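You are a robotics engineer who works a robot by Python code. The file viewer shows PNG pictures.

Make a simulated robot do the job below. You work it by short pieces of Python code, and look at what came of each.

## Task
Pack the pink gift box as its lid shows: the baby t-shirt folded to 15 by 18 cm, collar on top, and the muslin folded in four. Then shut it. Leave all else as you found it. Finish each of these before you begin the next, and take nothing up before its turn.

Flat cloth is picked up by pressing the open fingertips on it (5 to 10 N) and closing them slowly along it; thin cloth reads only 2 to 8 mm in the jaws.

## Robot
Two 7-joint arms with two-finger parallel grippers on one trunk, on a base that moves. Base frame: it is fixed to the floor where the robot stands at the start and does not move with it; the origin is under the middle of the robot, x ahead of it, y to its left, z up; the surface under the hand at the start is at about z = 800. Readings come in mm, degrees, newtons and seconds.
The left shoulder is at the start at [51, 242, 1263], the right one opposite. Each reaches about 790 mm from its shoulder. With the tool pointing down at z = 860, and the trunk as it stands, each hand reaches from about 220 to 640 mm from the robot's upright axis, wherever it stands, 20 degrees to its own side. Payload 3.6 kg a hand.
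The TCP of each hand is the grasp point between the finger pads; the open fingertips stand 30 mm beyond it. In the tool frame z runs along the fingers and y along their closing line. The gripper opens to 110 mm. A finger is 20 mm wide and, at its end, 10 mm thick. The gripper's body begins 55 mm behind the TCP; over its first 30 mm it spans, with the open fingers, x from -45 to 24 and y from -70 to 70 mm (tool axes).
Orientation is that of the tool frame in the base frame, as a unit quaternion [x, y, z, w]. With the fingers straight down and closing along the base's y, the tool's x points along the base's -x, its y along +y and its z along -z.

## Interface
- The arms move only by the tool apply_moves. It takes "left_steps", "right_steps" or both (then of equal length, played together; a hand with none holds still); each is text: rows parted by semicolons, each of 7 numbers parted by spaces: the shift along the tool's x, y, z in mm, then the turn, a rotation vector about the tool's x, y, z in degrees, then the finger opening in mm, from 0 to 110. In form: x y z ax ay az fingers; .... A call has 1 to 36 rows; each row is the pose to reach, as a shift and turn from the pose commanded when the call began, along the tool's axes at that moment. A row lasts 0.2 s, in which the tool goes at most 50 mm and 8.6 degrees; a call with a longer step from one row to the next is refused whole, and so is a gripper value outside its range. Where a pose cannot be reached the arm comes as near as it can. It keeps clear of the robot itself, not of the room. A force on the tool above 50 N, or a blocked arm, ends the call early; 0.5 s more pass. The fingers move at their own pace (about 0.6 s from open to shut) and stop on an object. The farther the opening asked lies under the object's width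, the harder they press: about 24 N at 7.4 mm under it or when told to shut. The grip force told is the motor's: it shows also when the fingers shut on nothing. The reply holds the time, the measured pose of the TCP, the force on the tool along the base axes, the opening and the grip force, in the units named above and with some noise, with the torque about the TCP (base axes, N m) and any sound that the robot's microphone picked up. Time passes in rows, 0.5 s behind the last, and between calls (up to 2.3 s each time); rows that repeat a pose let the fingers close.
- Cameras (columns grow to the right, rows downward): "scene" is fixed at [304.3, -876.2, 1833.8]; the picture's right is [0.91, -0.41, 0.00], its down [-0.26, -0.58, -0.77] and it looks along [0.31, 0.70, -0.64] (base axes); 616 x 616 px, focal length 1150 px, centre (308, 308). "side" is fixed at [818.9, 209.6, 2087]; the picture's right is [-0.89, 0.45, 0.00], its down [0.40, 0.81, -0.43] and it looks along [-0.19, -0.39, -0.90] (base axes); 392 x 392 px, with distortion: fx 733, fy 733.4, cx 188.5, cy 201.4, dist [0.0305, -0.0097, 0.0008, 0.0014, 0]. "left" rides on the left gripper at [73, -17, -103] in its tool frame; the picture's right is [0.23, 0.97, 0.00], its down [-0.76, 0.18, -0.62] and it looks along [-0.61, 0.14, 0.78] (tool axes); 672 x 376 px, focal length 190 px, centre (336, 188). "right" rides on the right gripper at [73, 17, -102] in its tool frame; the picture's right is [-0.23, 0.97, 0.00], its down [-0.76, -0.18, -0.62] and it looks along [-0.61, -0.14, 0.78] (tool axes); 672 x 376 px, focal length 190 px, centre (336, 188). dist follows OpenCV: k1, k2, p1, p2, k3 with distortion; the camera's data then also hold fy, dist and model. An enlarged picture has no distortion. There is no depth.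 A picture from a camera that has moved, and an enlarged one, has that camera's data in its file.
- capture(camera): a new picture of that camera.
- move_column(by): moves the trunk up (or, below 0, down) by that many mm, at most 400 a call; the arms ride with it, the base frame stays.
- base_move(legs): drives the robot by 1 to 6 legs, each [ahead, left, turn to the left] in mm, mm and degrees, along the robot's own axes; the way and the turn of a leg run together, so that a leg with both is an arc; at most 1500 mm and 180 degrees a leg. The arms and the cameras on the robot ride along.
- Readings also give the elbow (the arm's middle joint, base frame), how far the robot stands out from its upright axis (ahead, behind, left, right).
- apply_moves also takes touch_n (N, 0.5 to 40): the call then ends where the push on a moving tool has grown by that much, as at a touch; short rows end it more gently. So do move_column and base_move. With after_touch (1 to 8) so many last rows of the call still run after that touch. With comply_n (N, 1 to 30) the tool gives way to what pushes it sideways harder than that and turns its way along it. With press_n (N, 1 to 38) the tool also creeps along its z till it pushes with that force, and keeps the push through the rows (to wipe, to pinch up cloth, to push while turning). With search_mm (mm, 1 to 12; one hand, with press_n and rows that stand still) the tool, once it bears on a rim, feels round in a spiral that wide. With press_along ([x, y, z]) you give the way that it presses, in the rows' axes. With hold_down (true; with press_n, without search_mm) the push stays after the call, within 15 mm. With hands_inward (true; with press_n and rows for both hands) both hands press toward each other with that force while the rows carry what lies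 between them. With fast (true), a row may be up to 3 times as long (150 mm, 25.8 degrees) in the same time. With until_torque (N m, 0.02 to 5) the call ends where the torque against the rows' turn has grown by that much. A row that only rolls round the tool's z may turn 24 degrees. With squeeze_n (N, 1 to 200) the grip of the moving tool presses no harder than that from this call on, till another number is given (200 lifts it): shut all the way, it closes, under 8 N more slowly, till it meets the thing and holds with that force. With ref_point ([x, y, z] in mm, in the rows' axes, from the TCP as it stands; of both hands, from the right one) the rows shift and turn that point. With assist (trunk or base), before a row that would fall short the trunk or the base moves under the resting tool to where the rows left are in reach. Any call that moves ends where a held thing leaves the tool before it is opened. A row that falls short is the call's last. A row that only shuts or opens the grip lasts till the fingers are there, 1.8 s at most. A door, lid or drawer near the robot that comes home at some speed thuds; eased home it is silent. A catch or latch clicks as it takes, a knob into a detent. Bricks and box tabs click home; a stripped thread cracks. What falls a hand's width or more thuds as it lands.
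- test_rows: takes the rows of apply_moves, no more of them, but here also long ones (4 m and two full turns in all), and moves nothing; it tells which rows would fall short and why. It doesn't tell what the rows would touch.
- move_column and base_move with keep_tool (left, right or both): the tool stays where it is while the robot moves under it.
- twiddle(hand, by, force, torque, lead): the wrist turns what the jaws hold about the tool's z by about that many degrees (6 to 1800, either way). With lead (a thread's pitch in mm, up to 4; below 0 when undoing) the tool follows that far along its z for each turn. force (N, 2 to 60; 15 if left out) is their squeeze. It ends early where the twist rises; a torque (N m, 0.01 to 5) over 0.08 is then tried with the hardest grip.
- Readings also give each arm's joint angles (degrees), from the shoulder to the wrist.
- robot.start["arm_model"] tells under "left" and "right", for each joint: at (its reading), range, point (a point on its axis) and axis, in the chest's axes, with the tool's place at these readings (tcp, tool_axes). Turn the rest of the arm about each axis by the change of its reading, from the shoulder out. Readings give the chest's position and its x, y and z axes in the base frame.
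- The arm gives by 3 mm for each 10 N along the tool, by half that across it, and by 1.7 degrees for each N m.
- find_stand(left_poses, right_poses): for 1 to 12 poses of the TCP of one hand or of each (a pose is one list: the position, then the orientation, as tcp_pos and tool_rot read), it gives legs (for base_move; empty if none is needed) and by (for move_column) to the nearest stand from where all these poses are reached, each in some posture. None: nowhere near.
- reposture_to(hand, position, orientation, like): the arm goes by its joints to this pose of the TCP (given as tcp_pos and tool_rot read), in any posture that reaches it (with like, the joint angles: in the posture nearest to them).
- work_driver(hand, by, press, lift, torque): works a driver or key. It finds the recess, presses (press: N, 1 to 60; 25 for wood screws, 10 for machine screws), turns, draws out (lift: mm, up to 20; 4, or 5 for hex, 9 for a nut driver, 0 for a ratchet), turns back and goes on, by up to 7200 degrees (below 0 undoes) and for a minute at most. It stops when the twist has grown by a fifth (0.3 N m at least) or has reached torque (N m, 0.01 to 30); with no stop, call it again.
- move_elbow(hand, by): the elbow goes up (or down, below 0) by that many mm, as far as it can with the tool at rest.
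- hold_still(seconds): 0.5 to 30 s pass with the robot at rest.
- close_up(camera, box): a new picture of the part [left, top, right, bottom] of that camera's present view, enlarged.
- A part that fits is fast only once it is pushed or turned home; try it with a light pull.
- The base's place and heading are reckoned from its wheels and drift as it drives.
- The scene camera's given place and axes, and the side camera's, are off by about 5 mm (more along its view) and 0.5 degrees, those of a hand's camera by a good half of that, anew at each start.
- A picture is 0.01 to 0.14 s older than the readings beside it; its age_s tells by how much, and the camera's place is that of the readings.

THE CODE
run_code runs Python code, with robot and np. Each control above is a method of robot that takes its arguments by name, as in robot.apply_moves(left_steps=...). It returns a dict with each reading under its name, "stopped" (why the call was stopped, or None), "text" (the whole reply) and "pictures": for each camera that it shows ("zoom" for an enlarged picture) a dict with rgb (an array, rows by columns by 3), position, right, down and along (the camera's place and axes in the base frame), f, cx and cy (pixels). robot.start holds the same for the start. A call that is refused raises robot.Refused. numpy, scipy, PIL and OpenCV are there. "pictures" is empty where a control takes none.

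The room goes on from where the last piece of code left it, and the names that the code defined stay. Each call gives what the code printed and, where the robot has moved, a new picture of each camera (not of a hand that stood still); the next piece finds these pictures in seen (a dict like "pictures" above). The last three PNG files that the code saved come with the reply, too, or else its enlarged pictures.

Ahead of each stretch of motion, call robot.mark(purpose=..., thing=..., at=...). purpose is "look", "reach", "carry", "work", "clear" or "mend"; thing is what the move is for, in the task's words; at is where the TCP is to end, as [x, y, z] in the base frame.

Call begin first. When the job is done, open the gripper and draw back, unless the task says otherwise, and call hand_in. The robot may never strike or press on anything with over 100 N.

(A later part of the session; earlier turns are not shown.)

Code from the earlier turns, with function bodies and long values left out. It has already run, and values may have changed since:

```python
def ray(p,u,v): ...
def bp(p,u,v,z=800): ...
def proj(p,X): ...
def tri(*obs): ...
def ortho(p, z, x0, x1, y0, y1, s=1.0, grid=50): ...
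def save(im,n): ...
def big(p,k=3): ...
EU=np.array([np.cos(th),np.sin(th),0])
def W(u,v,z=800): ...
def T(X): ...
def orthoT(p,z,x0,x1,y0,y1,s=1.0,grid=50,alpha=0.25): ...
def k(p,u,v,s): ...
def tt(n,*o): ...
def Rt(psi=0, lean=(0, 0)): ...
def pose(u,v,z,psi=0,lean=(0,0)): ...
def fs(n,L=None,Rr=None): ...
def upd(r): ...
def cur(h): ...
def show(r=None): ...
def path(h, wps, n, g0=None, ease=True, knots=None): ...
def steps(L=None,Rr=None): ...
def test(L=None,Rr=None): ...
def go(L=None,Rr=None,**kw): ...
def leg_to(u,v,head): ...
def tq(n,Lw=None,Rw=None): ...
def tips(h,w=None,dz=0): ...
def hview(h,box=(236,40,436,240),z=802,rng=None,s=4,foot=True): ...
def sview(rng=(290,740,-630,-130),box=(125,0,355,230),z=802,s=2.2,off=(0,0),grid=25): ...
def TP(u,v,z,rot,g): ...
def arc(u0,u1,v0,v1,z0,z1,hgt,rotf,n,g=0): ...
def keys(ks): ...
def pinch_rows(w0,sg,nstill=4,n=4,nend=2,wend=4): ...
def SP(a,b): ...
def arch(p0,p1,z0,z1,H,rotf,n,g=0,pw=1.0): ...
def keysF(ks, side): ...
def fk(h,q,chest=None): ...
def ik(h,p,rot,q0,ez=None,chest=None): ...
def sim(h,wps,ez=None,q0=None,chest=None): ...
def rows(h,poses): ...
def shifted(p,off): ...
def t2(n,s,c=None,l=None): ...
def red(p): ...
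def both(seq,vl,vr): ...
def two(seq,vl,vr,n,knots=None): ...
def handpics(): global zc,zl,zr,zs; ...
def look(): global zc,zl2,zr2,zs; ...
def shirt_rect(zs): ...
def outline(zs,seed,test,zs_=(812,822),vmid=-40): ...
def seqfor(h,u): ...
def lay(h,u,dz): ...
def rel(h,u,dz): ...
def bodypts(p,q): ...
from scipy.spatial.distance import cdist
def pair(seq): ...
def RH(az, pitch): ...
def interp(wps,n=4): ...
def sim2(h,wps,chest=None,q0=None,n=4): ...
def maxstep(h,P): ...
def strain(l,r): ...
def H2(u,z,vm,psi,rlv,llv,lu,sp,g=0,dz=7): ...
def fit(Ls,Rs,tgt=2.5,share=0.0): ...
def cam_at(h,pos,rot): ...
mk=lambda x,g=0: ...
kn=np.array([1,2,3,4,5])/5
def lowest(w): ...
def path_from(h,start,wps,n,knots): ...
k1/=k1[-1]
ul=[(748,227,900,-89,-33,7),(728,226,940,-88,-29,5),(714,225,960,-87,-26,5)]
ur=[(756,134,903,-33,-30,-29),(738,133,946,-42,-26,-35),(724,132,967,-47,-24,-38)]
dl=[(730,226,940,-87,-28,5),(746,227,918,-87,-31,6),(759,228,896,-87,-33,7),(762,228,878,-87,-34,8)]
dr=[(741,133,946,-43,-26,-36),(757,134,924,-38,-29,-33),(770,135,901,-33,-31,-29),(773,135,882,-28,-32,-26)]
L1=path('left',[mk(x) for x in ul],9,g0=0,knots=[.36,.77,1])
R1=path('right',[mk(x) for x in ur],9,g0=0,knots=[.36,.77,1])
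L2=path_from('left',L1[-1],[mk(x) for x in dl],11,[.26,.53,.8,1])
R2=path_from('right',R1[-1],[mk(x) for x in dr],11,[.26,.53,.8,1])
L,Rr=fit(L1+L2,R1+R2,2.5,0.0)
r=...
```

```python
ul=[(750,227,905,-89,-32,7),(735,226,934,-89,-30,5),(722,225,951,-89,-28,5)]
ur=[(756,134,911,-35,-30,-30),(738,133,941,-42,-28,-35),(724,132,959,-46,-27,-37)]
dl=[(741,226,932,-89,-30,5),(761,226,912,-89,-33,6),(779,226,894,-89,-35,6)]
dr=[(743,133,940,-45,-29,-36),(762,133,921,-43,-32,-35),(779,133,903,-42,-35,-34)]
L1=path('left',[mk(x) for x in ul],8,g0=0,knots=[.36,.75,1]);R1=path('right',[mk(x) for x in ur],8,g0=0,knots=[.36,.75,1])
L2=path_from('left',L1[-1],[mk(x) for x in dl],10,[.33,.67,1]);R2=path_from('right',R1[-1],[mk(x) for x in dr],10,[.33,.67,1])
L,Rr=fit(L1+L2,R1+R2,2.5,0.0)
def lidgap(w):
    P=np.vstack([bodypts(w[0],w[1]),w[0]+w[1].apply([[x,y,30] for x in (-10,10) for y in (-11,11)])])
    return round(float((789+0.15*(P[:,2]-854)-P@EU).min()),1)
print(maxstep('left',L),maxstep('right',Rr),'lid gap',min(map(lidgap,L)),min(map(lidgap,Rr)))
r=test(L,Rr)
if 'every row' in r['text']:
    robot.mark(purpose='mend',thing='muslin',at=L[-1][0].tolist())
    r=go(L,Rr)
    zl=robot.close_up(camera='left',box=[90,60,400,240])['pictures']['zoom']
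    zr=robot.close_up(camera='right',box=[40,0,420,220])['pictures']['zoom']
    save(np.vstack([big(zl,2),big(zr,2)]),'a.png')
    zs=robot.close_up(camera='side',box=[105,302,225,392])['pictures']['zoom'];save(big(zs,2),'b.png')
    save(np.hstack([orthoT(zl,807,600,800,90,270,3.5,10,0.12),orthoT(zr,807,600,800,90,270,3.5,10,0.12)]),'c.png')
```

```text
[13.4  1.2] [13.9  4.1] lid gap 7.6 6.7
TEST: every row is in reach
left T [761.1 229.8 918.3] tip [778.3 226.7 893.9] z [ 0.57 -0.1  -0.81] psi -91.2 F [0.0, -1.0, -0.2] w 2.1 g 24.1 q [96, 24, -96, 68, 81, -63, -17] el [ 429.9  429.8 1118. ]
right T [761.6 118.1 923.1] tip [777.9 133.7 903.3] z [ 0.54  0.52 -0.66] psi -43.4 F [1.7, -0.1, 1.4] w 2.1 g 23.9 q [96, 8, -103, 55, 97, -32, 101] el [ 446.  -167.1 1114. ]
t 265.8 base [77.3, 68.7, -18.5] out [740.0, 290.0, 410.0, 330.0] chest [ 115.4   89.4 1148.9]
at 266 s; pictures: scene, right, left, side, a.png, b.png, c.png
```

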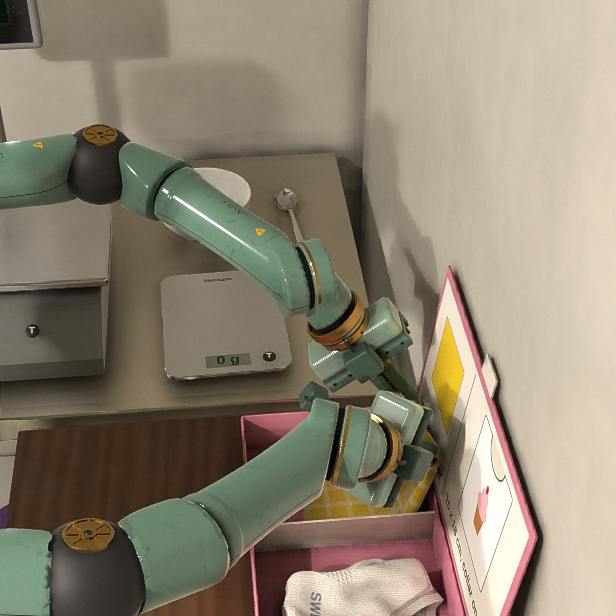

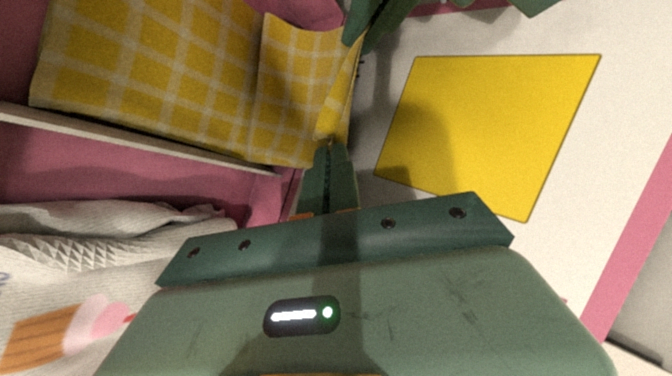

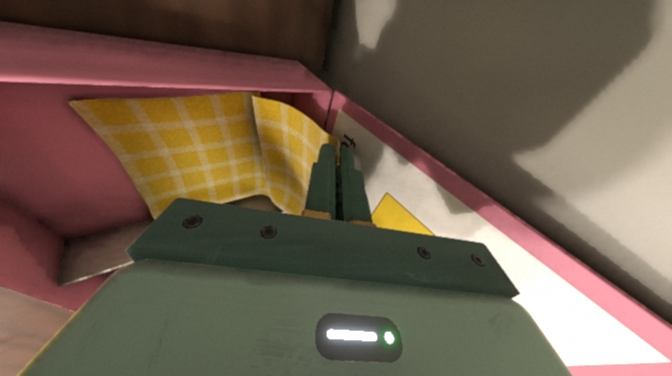

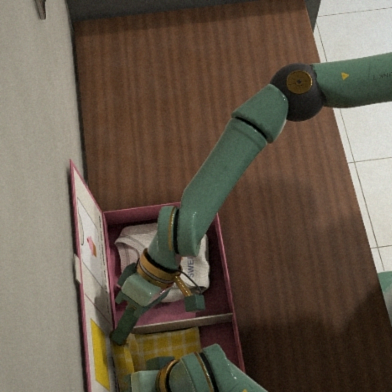

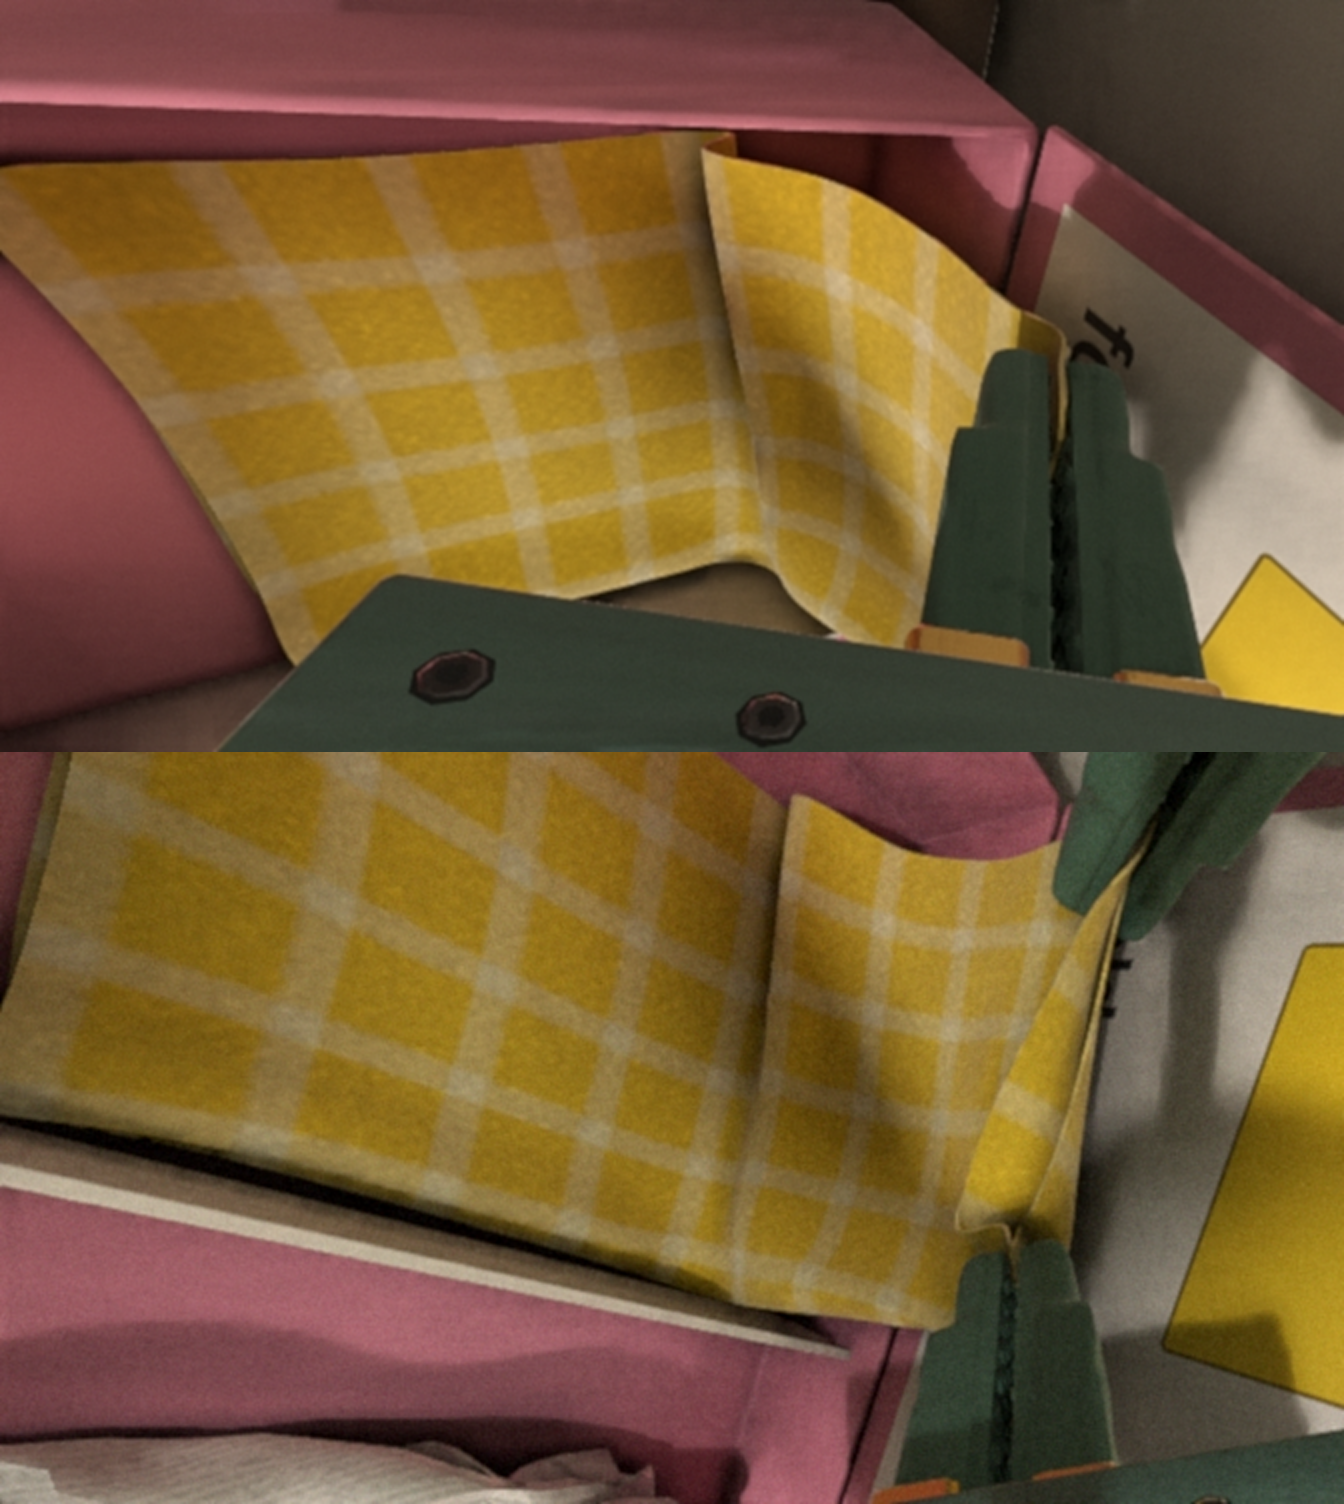

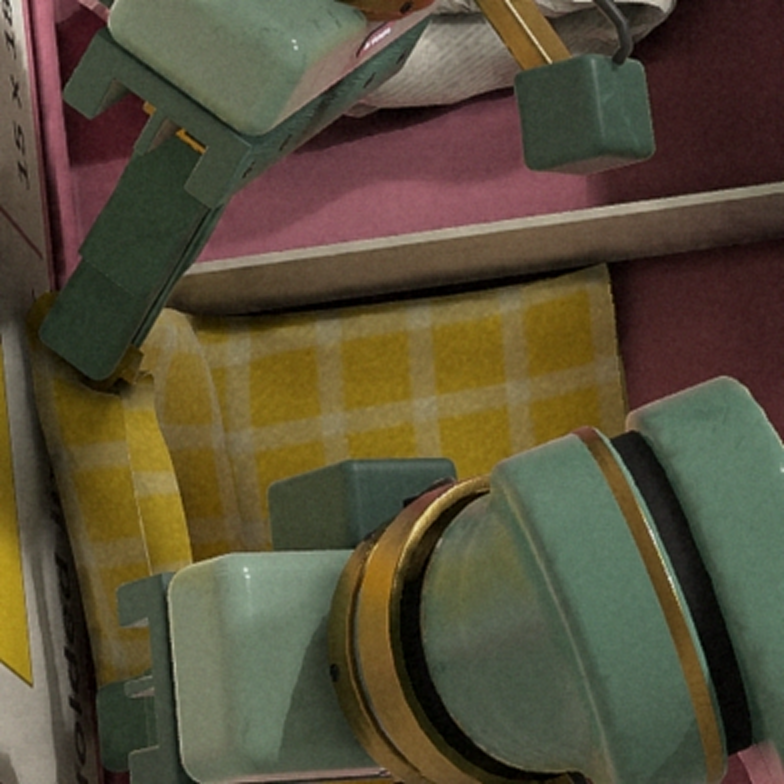

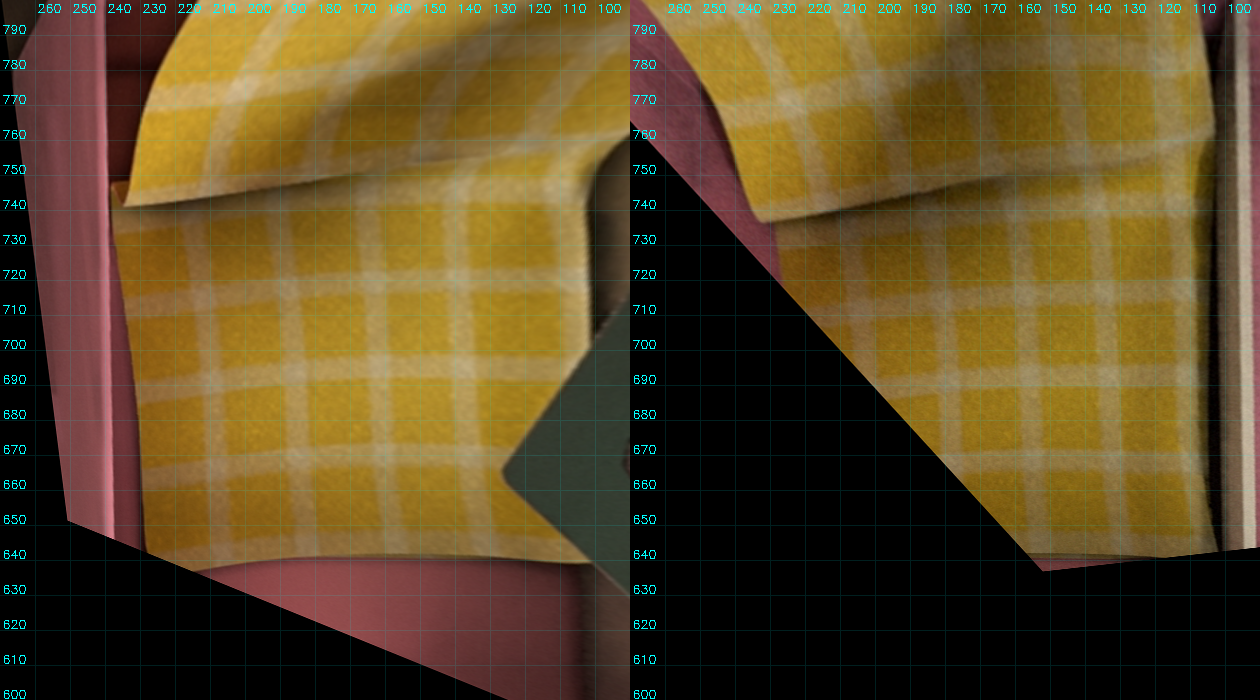

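```python
kl=[(755,225,906,-89,-33,7),(724,223,904,-89,-29,11),(696,220.5,890,-89,-25,15),(673,218.5,869,-89,-21,18),(657,217,844,-89,-18,19),(647,216.5,821,-89,-17,20)]
kr=[(755,132,914,-37,-30,-31),(724,130,911,-28,-24,-25),(696,127.5,895,-18,-18,-17),(673,125.5,872,-9,-13,-10),(657,124,845,-3,-8,-5),(646.5,123,820,0,-5,-2)]
kn6=np.arange(1,7)/6
L=path('left',[mk(x) for x in kl],18,g0=0,knots=kn6);Rr=path('right',[mk(x) for x in kr],18,g0=0,knots=kn6)
L,Rr=fit(L,Rr,2.5,0.0)
print(maxstep('left',L),maxstep('right',Rr),[round(cdist(bodypts(a[0],a[1]),bodypts(b[0],b[1])).min()) for a,b in zip(L,Rr)],lowest(L[-1]))
r=test(L,Rr)
if 'every row' in r['text']:
    robot.mark(purpose='work',thing='muslin',at=L[-1][0].tolist())
    r=go(L,Rr)
    zs=robot.close_up(camera='side',box=[105,282,255,392])['pictures']['zoom']
    zr3=robot.close_up(camera='right',box=[285,60,505,215])['pictures']['zoom'];save(big(zr3,2),'b.png')
    o1=orthoT(shifted(zs,(0,8)),812,600,790,90,260,4,10,0.12);o2=orthoT(r['pictures']['right'] if 'right' in r['pictures'] else zr3,810,600,790,90,260,4,10,0.12)
    save(np.hstack([o1,o2]),'a.png')
    zc=robot.close_up(camera='scene',box=[280,410,420,550])['pictures']['zoom'];save(big(zc,2),'c.png')
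```

```text
[12.9  2.4] [12.8  6.1] [54, 52, 51, 49, 46, 44, 40, 35, 30, 25, 22, 19, 17, 15, 14, 14, 14, 13] [556.5 262.7 869.4]
TEST: every row is in reach
left T [639.3 225.6 847.6] tip [648.1 215.6 820.7] z [ 0.29 -0.34 -0.9 ] psi -92.1 F [0.5, -0.5, 0.0] w 2.1 g 23.8 q [88, 37, -95, 89, 94, -60, -18] el [ 392.6  497.2 1086.1]
right T [644.2 121.6 849.7] tip [647.  122.8 819.9] z [ 0.09  0.04 -0.99] psi 0.1 F [0.1, -0.2, 0.7] w 1.8 g 24.1 q [97, -5, -109, 50, 119, -81, 79] el [ 440.9  -94.9 1115.8]
t 269.9 base [77.3, 68.7, -18.5] out [640.0, 290.0, 470.0, 300.0] chest [ 115.4   89.2 1148.8]
at 270 s; pictures: scene, right, left, side, b.png, a.png, c.png
```

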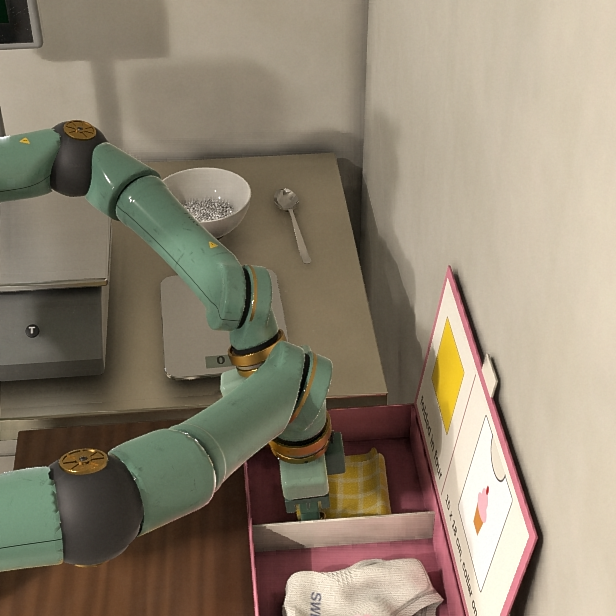

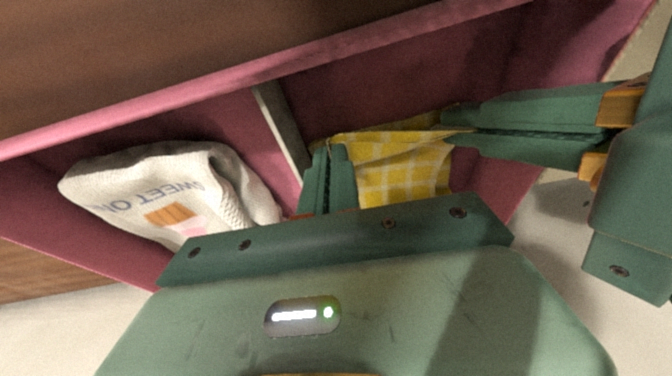

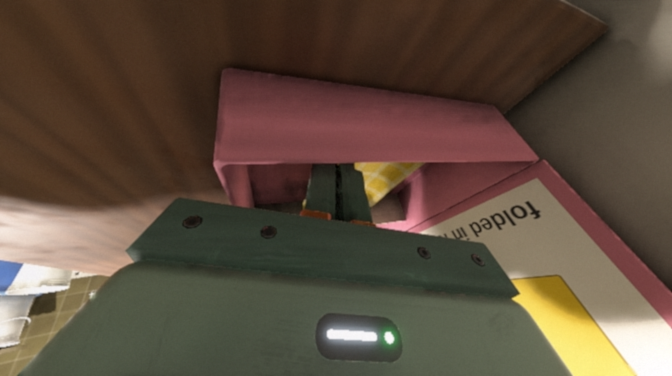

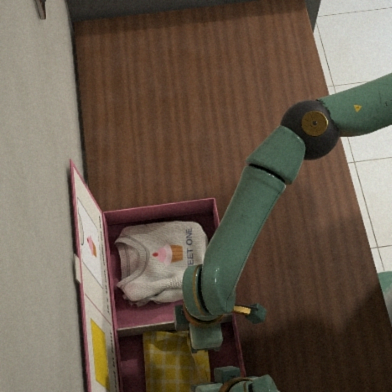

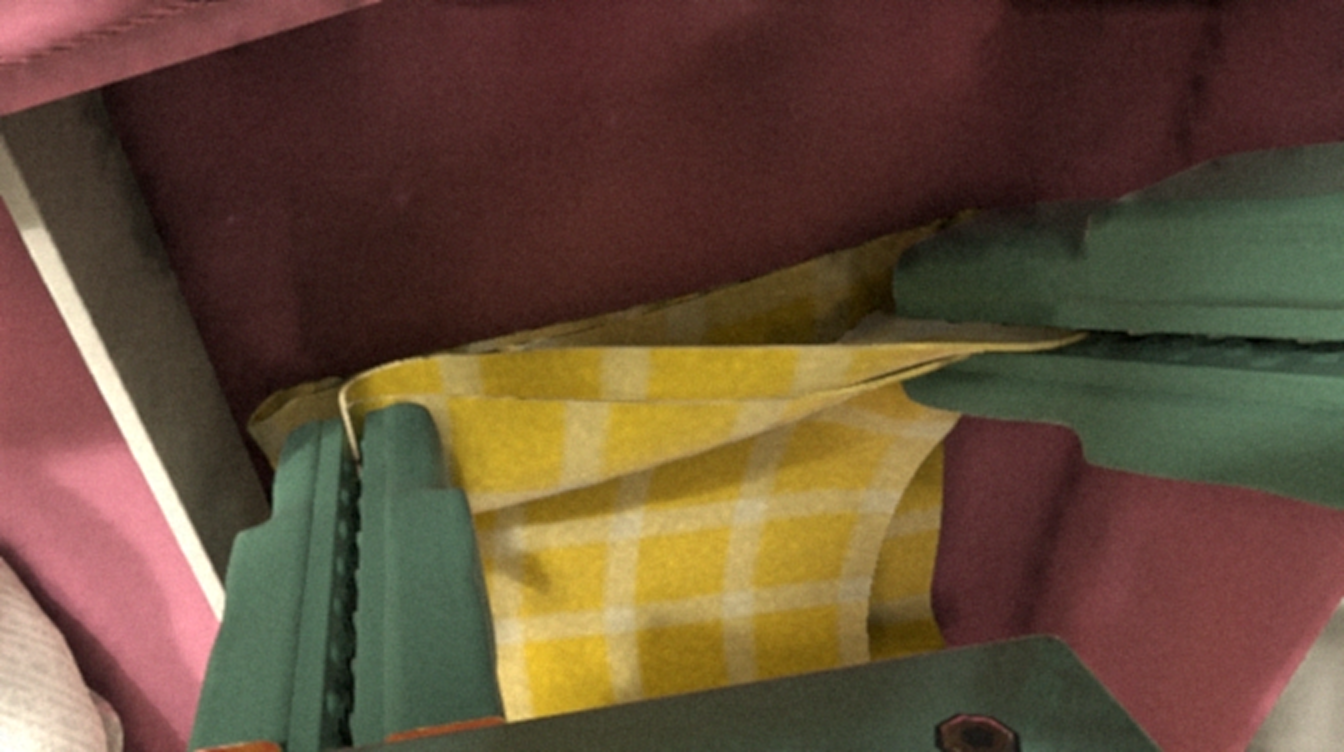

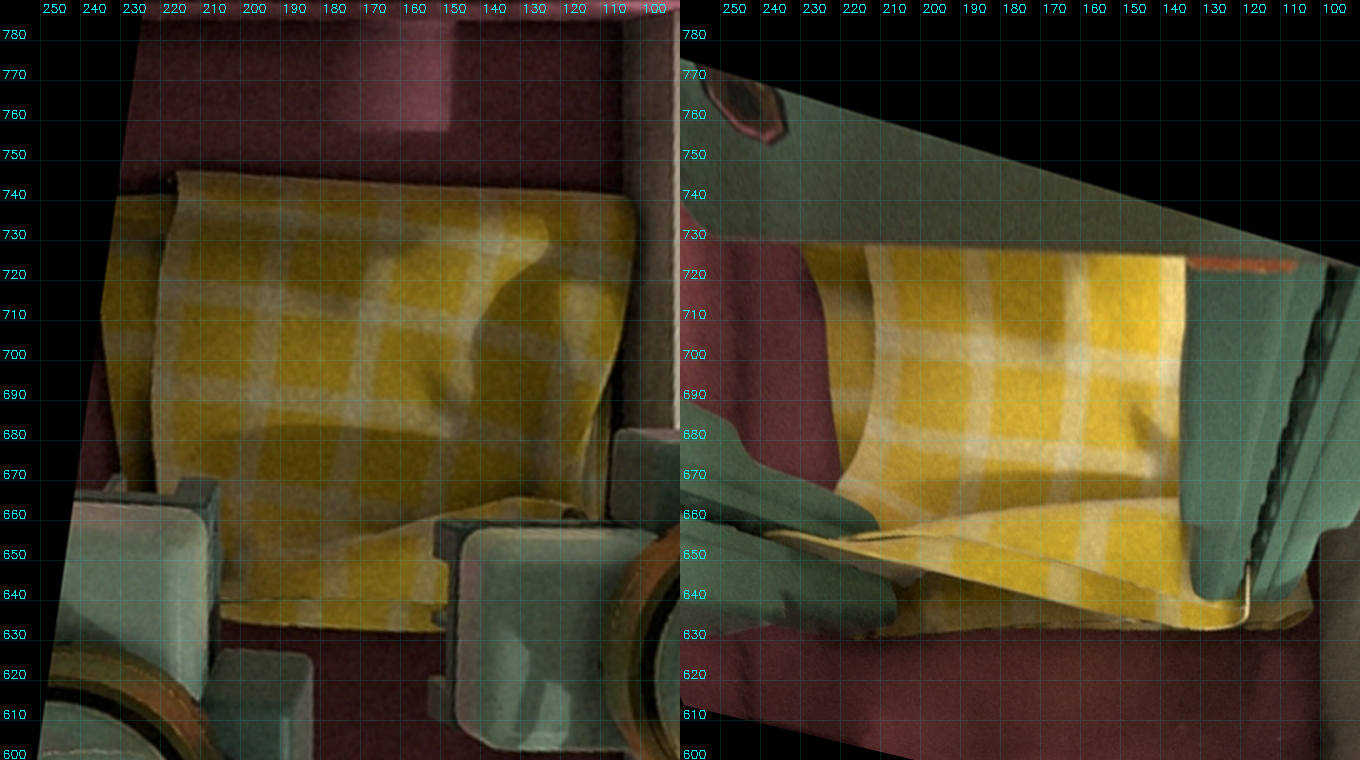

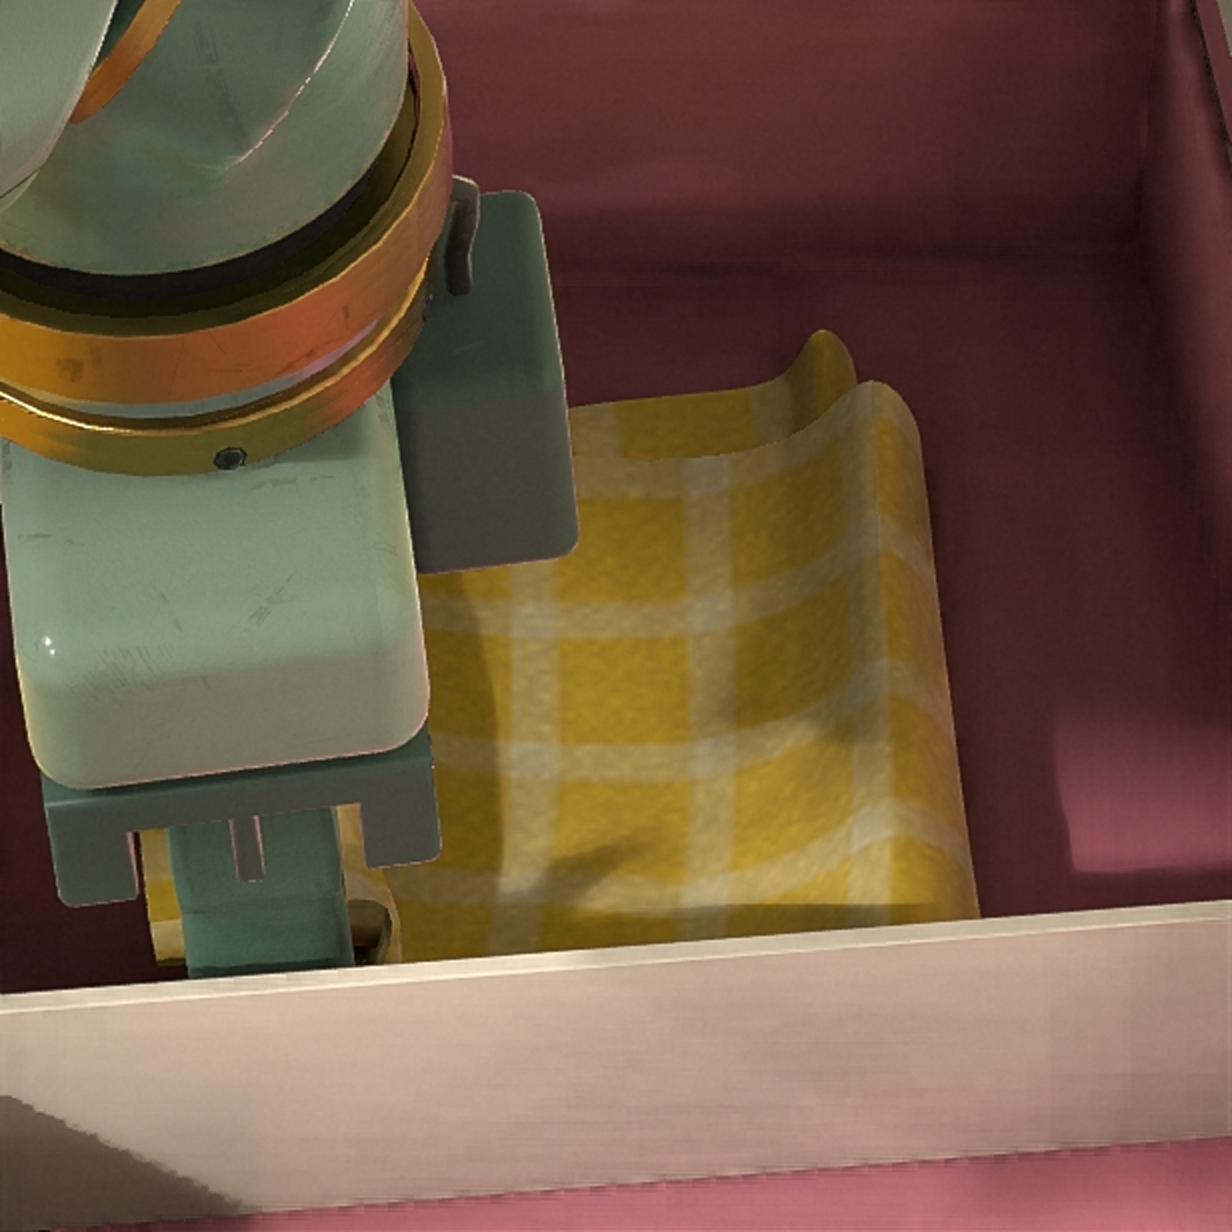

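```python
L=keys([(0,647,215,821,-89,-17,20,0),(2,643,215,820,-89,-17,20,0),(1,642,217,821,-89,-17,20,15),(1,640,218,822,-89,-17,20,15),(2,627,219,825,-89,-15,19,15),(2,622,222,848,-89,-10,16,18),(3,625,240,905,-89,-8,10,24)])
Rr=keys([(0,646.5,123,820,0,-5,-2,0),(2,638,123,819,0,-5,-2,0),(1,637,127,820,0,-5,-3,15),(1,636,129,823,0,-5,-3,15),(2,634,129,838,0,-5,-3,15),(2,632,122,865,0,-6,-3,18),(3,630,100,915,0,-8,-3,24)])
print([round(cdist(bodypts(a[0],a[1]),bodypts(b[0],b[1])).min()) for a,b in zip(L,Rr)])
r=test(L,Rr)
if 'every row' in r['text']:
    robot.mark(purpose='clear',thing='muslin',at=L[-1][0].tolist())
    r=go(L,Rr)
    zs=robot.close_up(camera='side',box=[105,282,255,392])['pictures']['zoom']
    zr3=robot.close_up(camera='right',box=[285,40,505,215])['pictures']['zoom']
    zl3=robot.close_up(camera='left',box=[260,60,480,235])['pictures']['zoom'];save(np.vstack([big(zl3,2),big(zr3,2)]),'b.png')
    o1=orthoT(shifted(zs,(0,8)),812,590,790,90,260,3.5,10,0.12);o2=orthoT(r['pictures']['right'],810,590,790,90,260,3.5,10,0.12)
    save(np.hstack([o1,o2]),'a.png')
    zc=robot.close_up(camera='scene',box=[270,410,410,550])['pictures']['zoom'];save(big(zc,2),'c.png')
```

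```text
[13, 13, 12, 10, 10, 12, 15, 18, 26, 35, 45]
TEST: every row is in reach
left T [620.6 245.8 935.3] tip [624.6 240.6 906. ] z [ 0.14 -0.17 -0.98] psi -89.7 F [0.3, -0.6, -0.2] w 24.3 g 0.0 q [102, 36, -97, 90, 115, -84, -10] el [ 402.2  493.2 1151.1]
right T [626.7  98.6 945.1] tip [630.7 100.  915.4] z [ 0.13  0.05 -0.99] psi -0.5 F [0.0, -0.1, 0.5] w 24.9 g 0.1 q [110, 4, -108, 70, 124, -85, 89] el [ 445.1 -148.4 1188.9]
t 272.9 base [77.3, 68.7, -18.5] out [620.0, 290.0, 470.0, 310.0] chest [ 115.1   89.3 1149.2]
Traceback (most recent call last):
  File "code122", line 11, in <module>
    o1=orthoT(shifted(zs,(0,8)),812,590,790,90,260,3.5,10,0.12);o2=orthoT(r['pictures']['right'],810,590,790,90,260,3.5,10,0.12)
                                                                          ~~~~~~~~~~~~~^^^^^^^^^
KeyError: 'right'
at 273 s; pictures: scene, right, left, side, b.png
```

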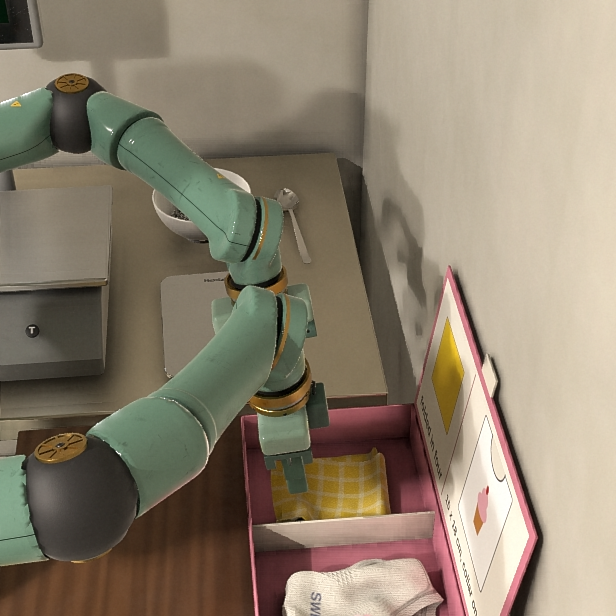

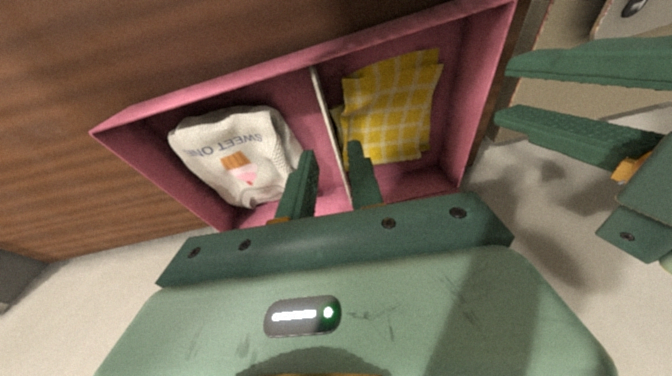

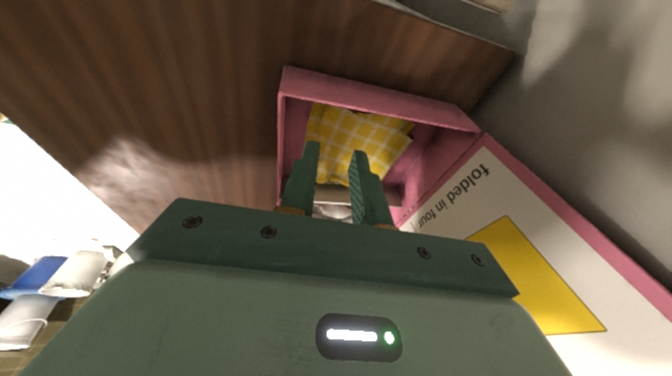

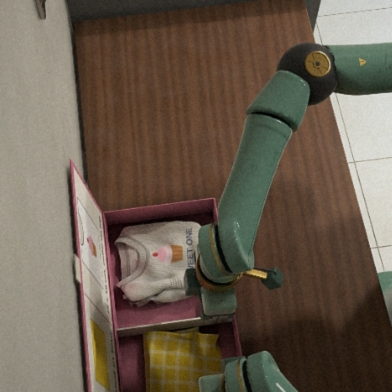

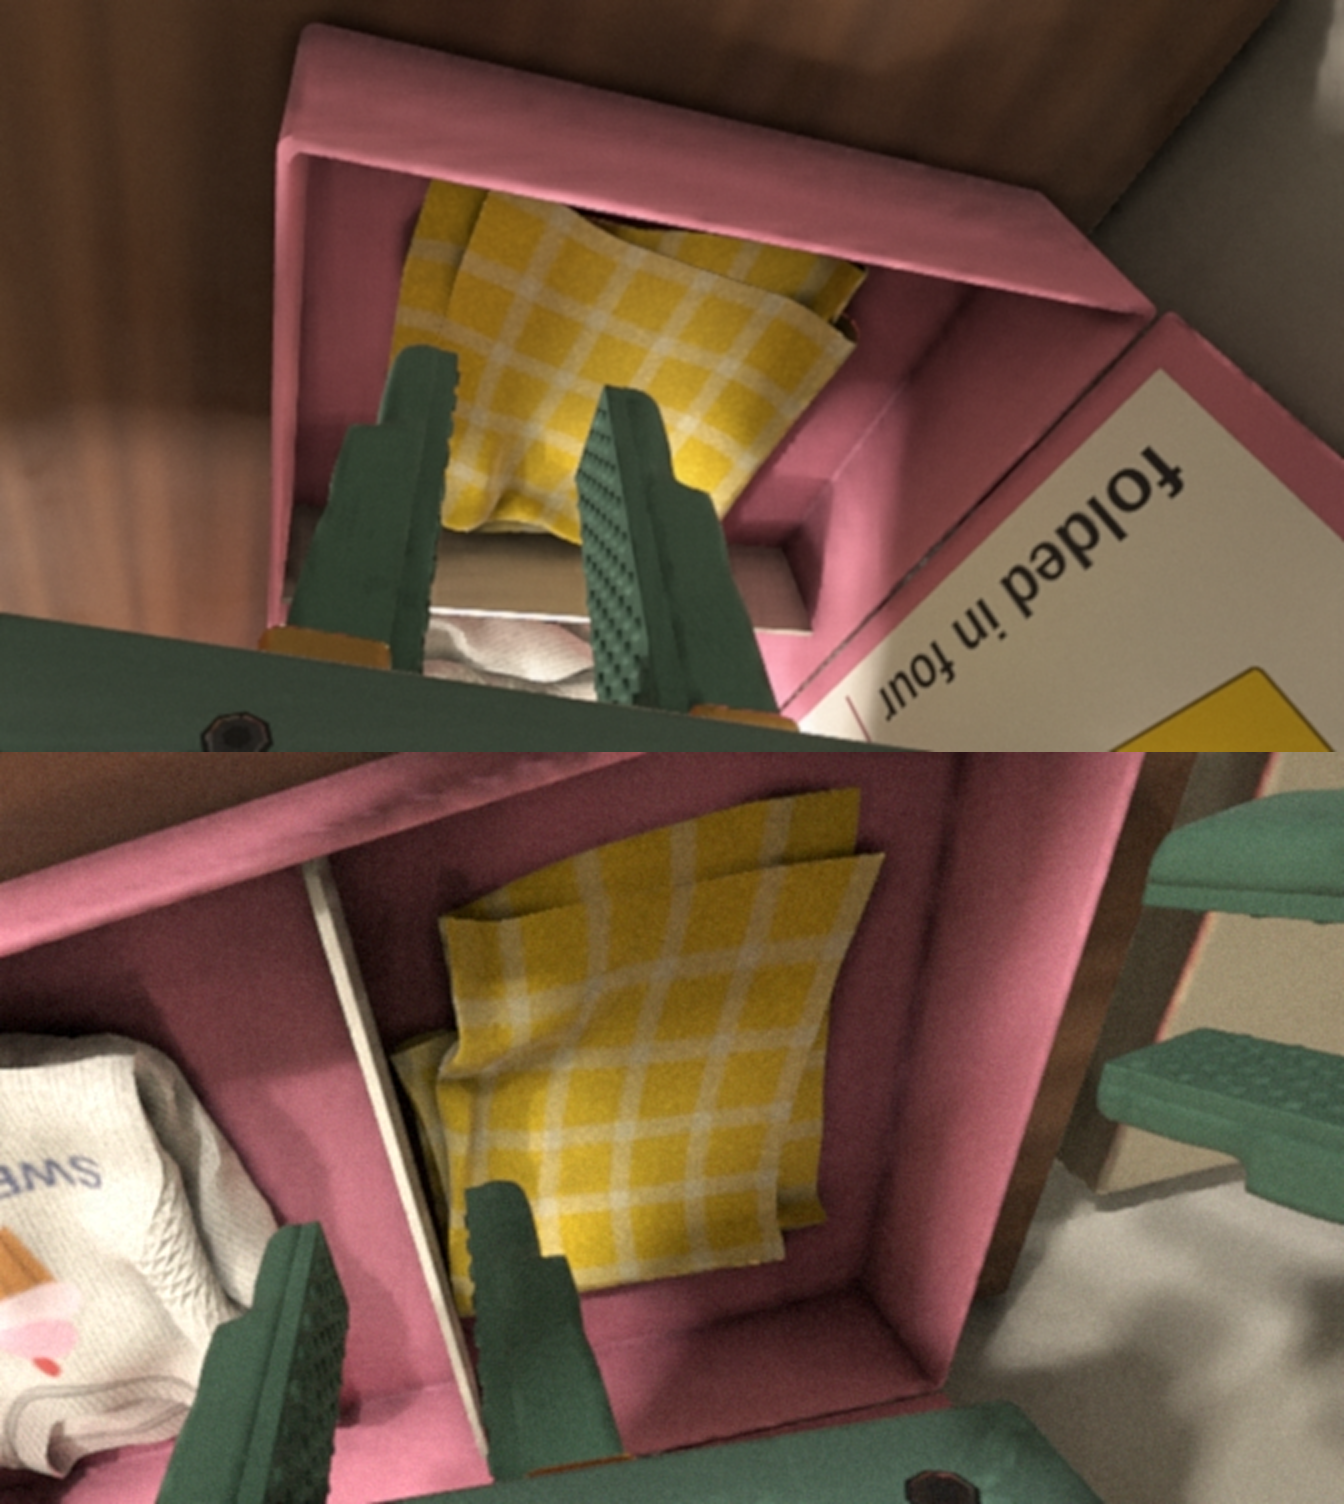

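```python
o1=orthoT(shifted(zs,(0,8)),812,580,790,90,265,3.2,10,0.12);o2=orthoT(seen['right'],810,580,790,90,265,3.2,10,0.12);o3=orthoT(seen['left'],810,580,790,90,265,3.2,10,0.12)
save(np.hstack([o1,o2,o3]),'a.png')
zc=robot.close_up(camera='scene',box=[260,410,400,550])['pictures']['zoom'];save(big(zc,2),'c.png')
for n,px,z in (('top fold-side corner',(440,916-752),810),('inner top corner',(860,788-752),805),('outer top corner',(884,855-752),808),('bottom fold-side corner',(392,1055-752),807),('inner fold left',(827,1222-752),815),('outer fold left',(785,1258-752),817)):
    print(n,T(bp(*k(zr3,*px,2),z)))
```

```text
top fold-side corner [607.  119.9 810. ]
inner top corner [606.7 224.5 805. ]
outer top corner [622.  231.3 808. ]
bottom fold-side corner [639.1  99.4 807. ]
inner fold left [728.9 227.4 815. ]
outer fold left [738.8 213.6 817. ]
at 273 s; pictures: a.png, c.png
```

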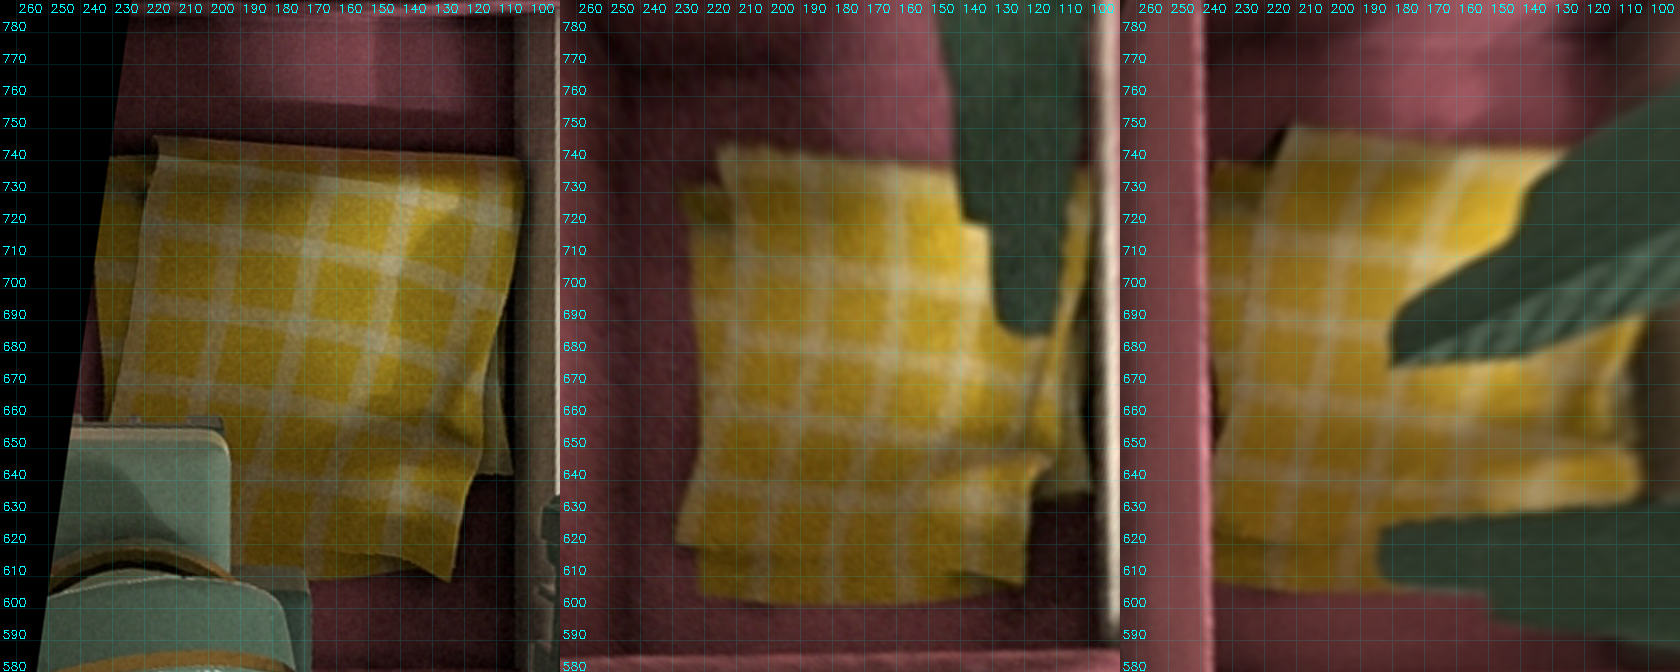

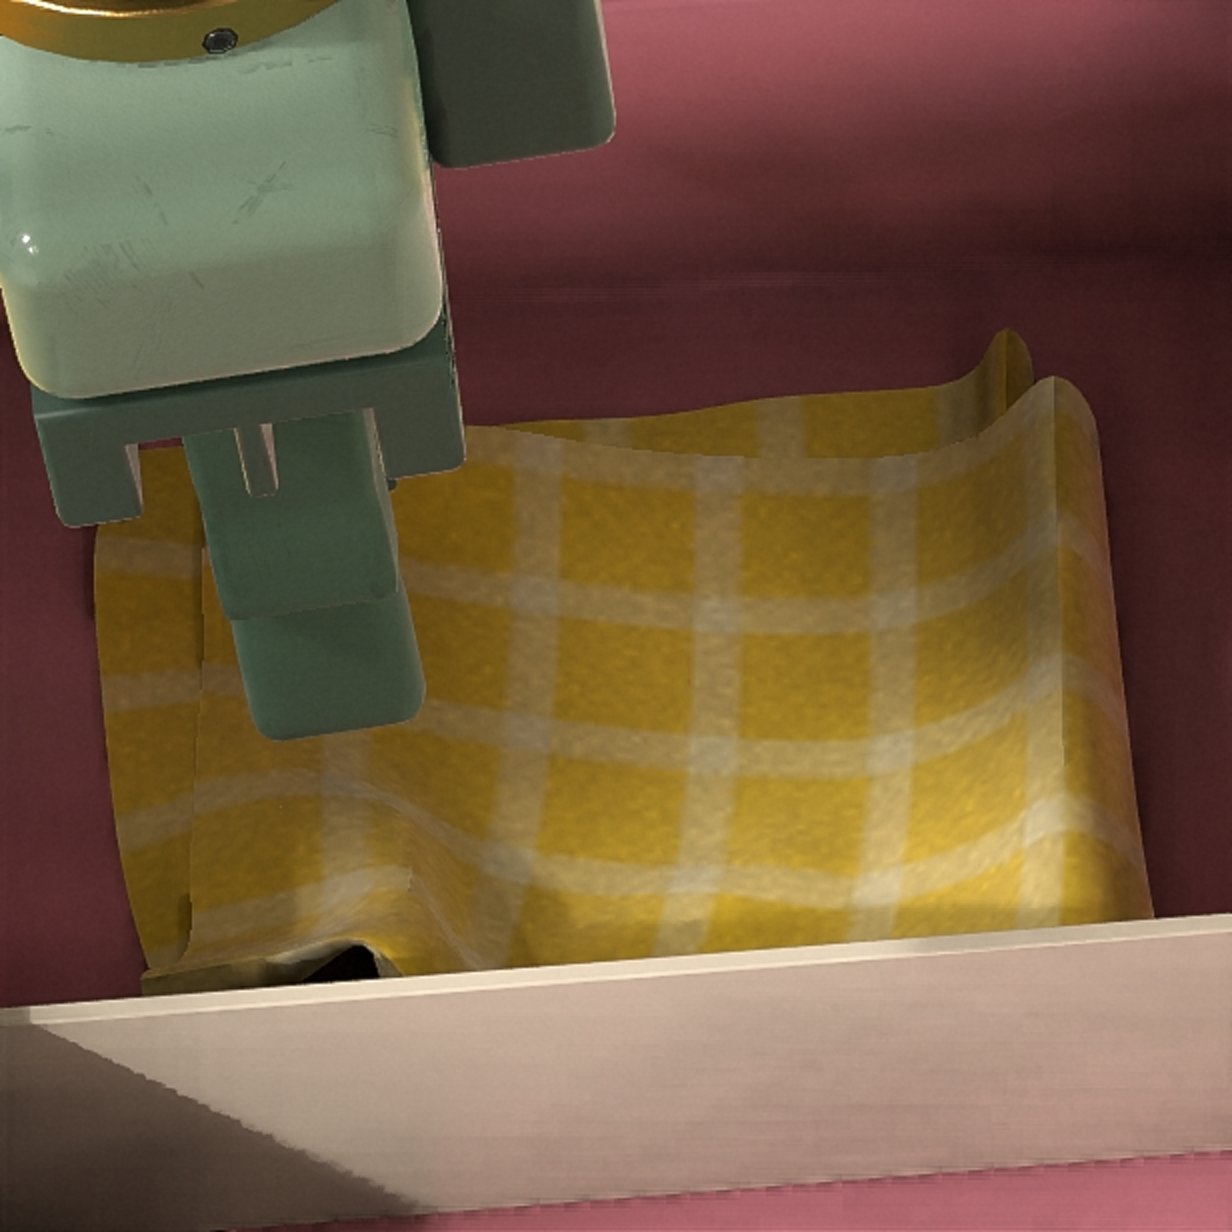

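```python
L=path('left',[TP(590,300,935,Rt(-90,(-6,5)),40),TP(500,330,960,Rt(-90,(-5,0)),60)],10,g0=24,knots=[0.45,1])
Rr=path('right',[TP(622,135,900,Rt(0,(-4,-1)),50),TP(610,168,858,Rt(0),76),TP(608,171,810,Rt(0),78)],10,g0=24,knots=[0.35,0.68,1])
print(maxstep('left',L),maxstep('right',Rr),[round(cdist(bodypts(a[0],a[1]),bodypts(b[0],b[1])).min()) for a,b in zip(L,Rr)])
r=test(L,Rr)
if 'every row' in r['text']:
    robot.mark(purpose='reach',thing='muslin',at=Rr[-1][0].tolist())
    go(L,Rr)
    save(hview('right',box=(206,60,466,220),z=806,rng=(585,700,95,255),s=4),'a.png')
    zc=robot.close_up(camera='scene',box=[240,410,400,570])['pictures']['zoom'];save(big(zc,2),'c.png')
```

```text
[21.   1.5] [22.9  1.6] [47, 51, 53, 52, 52, 65, 87, 105, 118, 128]
TEST: every row is in reach
left T [498.  329.2 989.7] tip [500.7 329.2 959.8] z [ 0.09 -0.   -1.  ] psi -89.9 F [0.5, -0.3, -0.3] w 60.3 g 0.1 q [118, 56, -104, 121, 124, -100, 5] el [ 326.   573.1 1198. ]
right T [607.4 171.3 840.2] tip [607.5 171.4 810.2] z [ 0.  0. -1.] psi 0.1 F [0.2, -0.2, 0.2] w 76.8 g 0.1 q [94, -15, -109, 40, 125, -88, 81] el [ 424.8  -43.4 1104.2]
t 275.4 base [77.3, 68.7, -18.5] out [620.0, 290.0, 550.0, 310.0] chest [ 114.9   89.5 1150.2]
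at 275 s; pictures: scene, right, left, side, a.png, c.png
```

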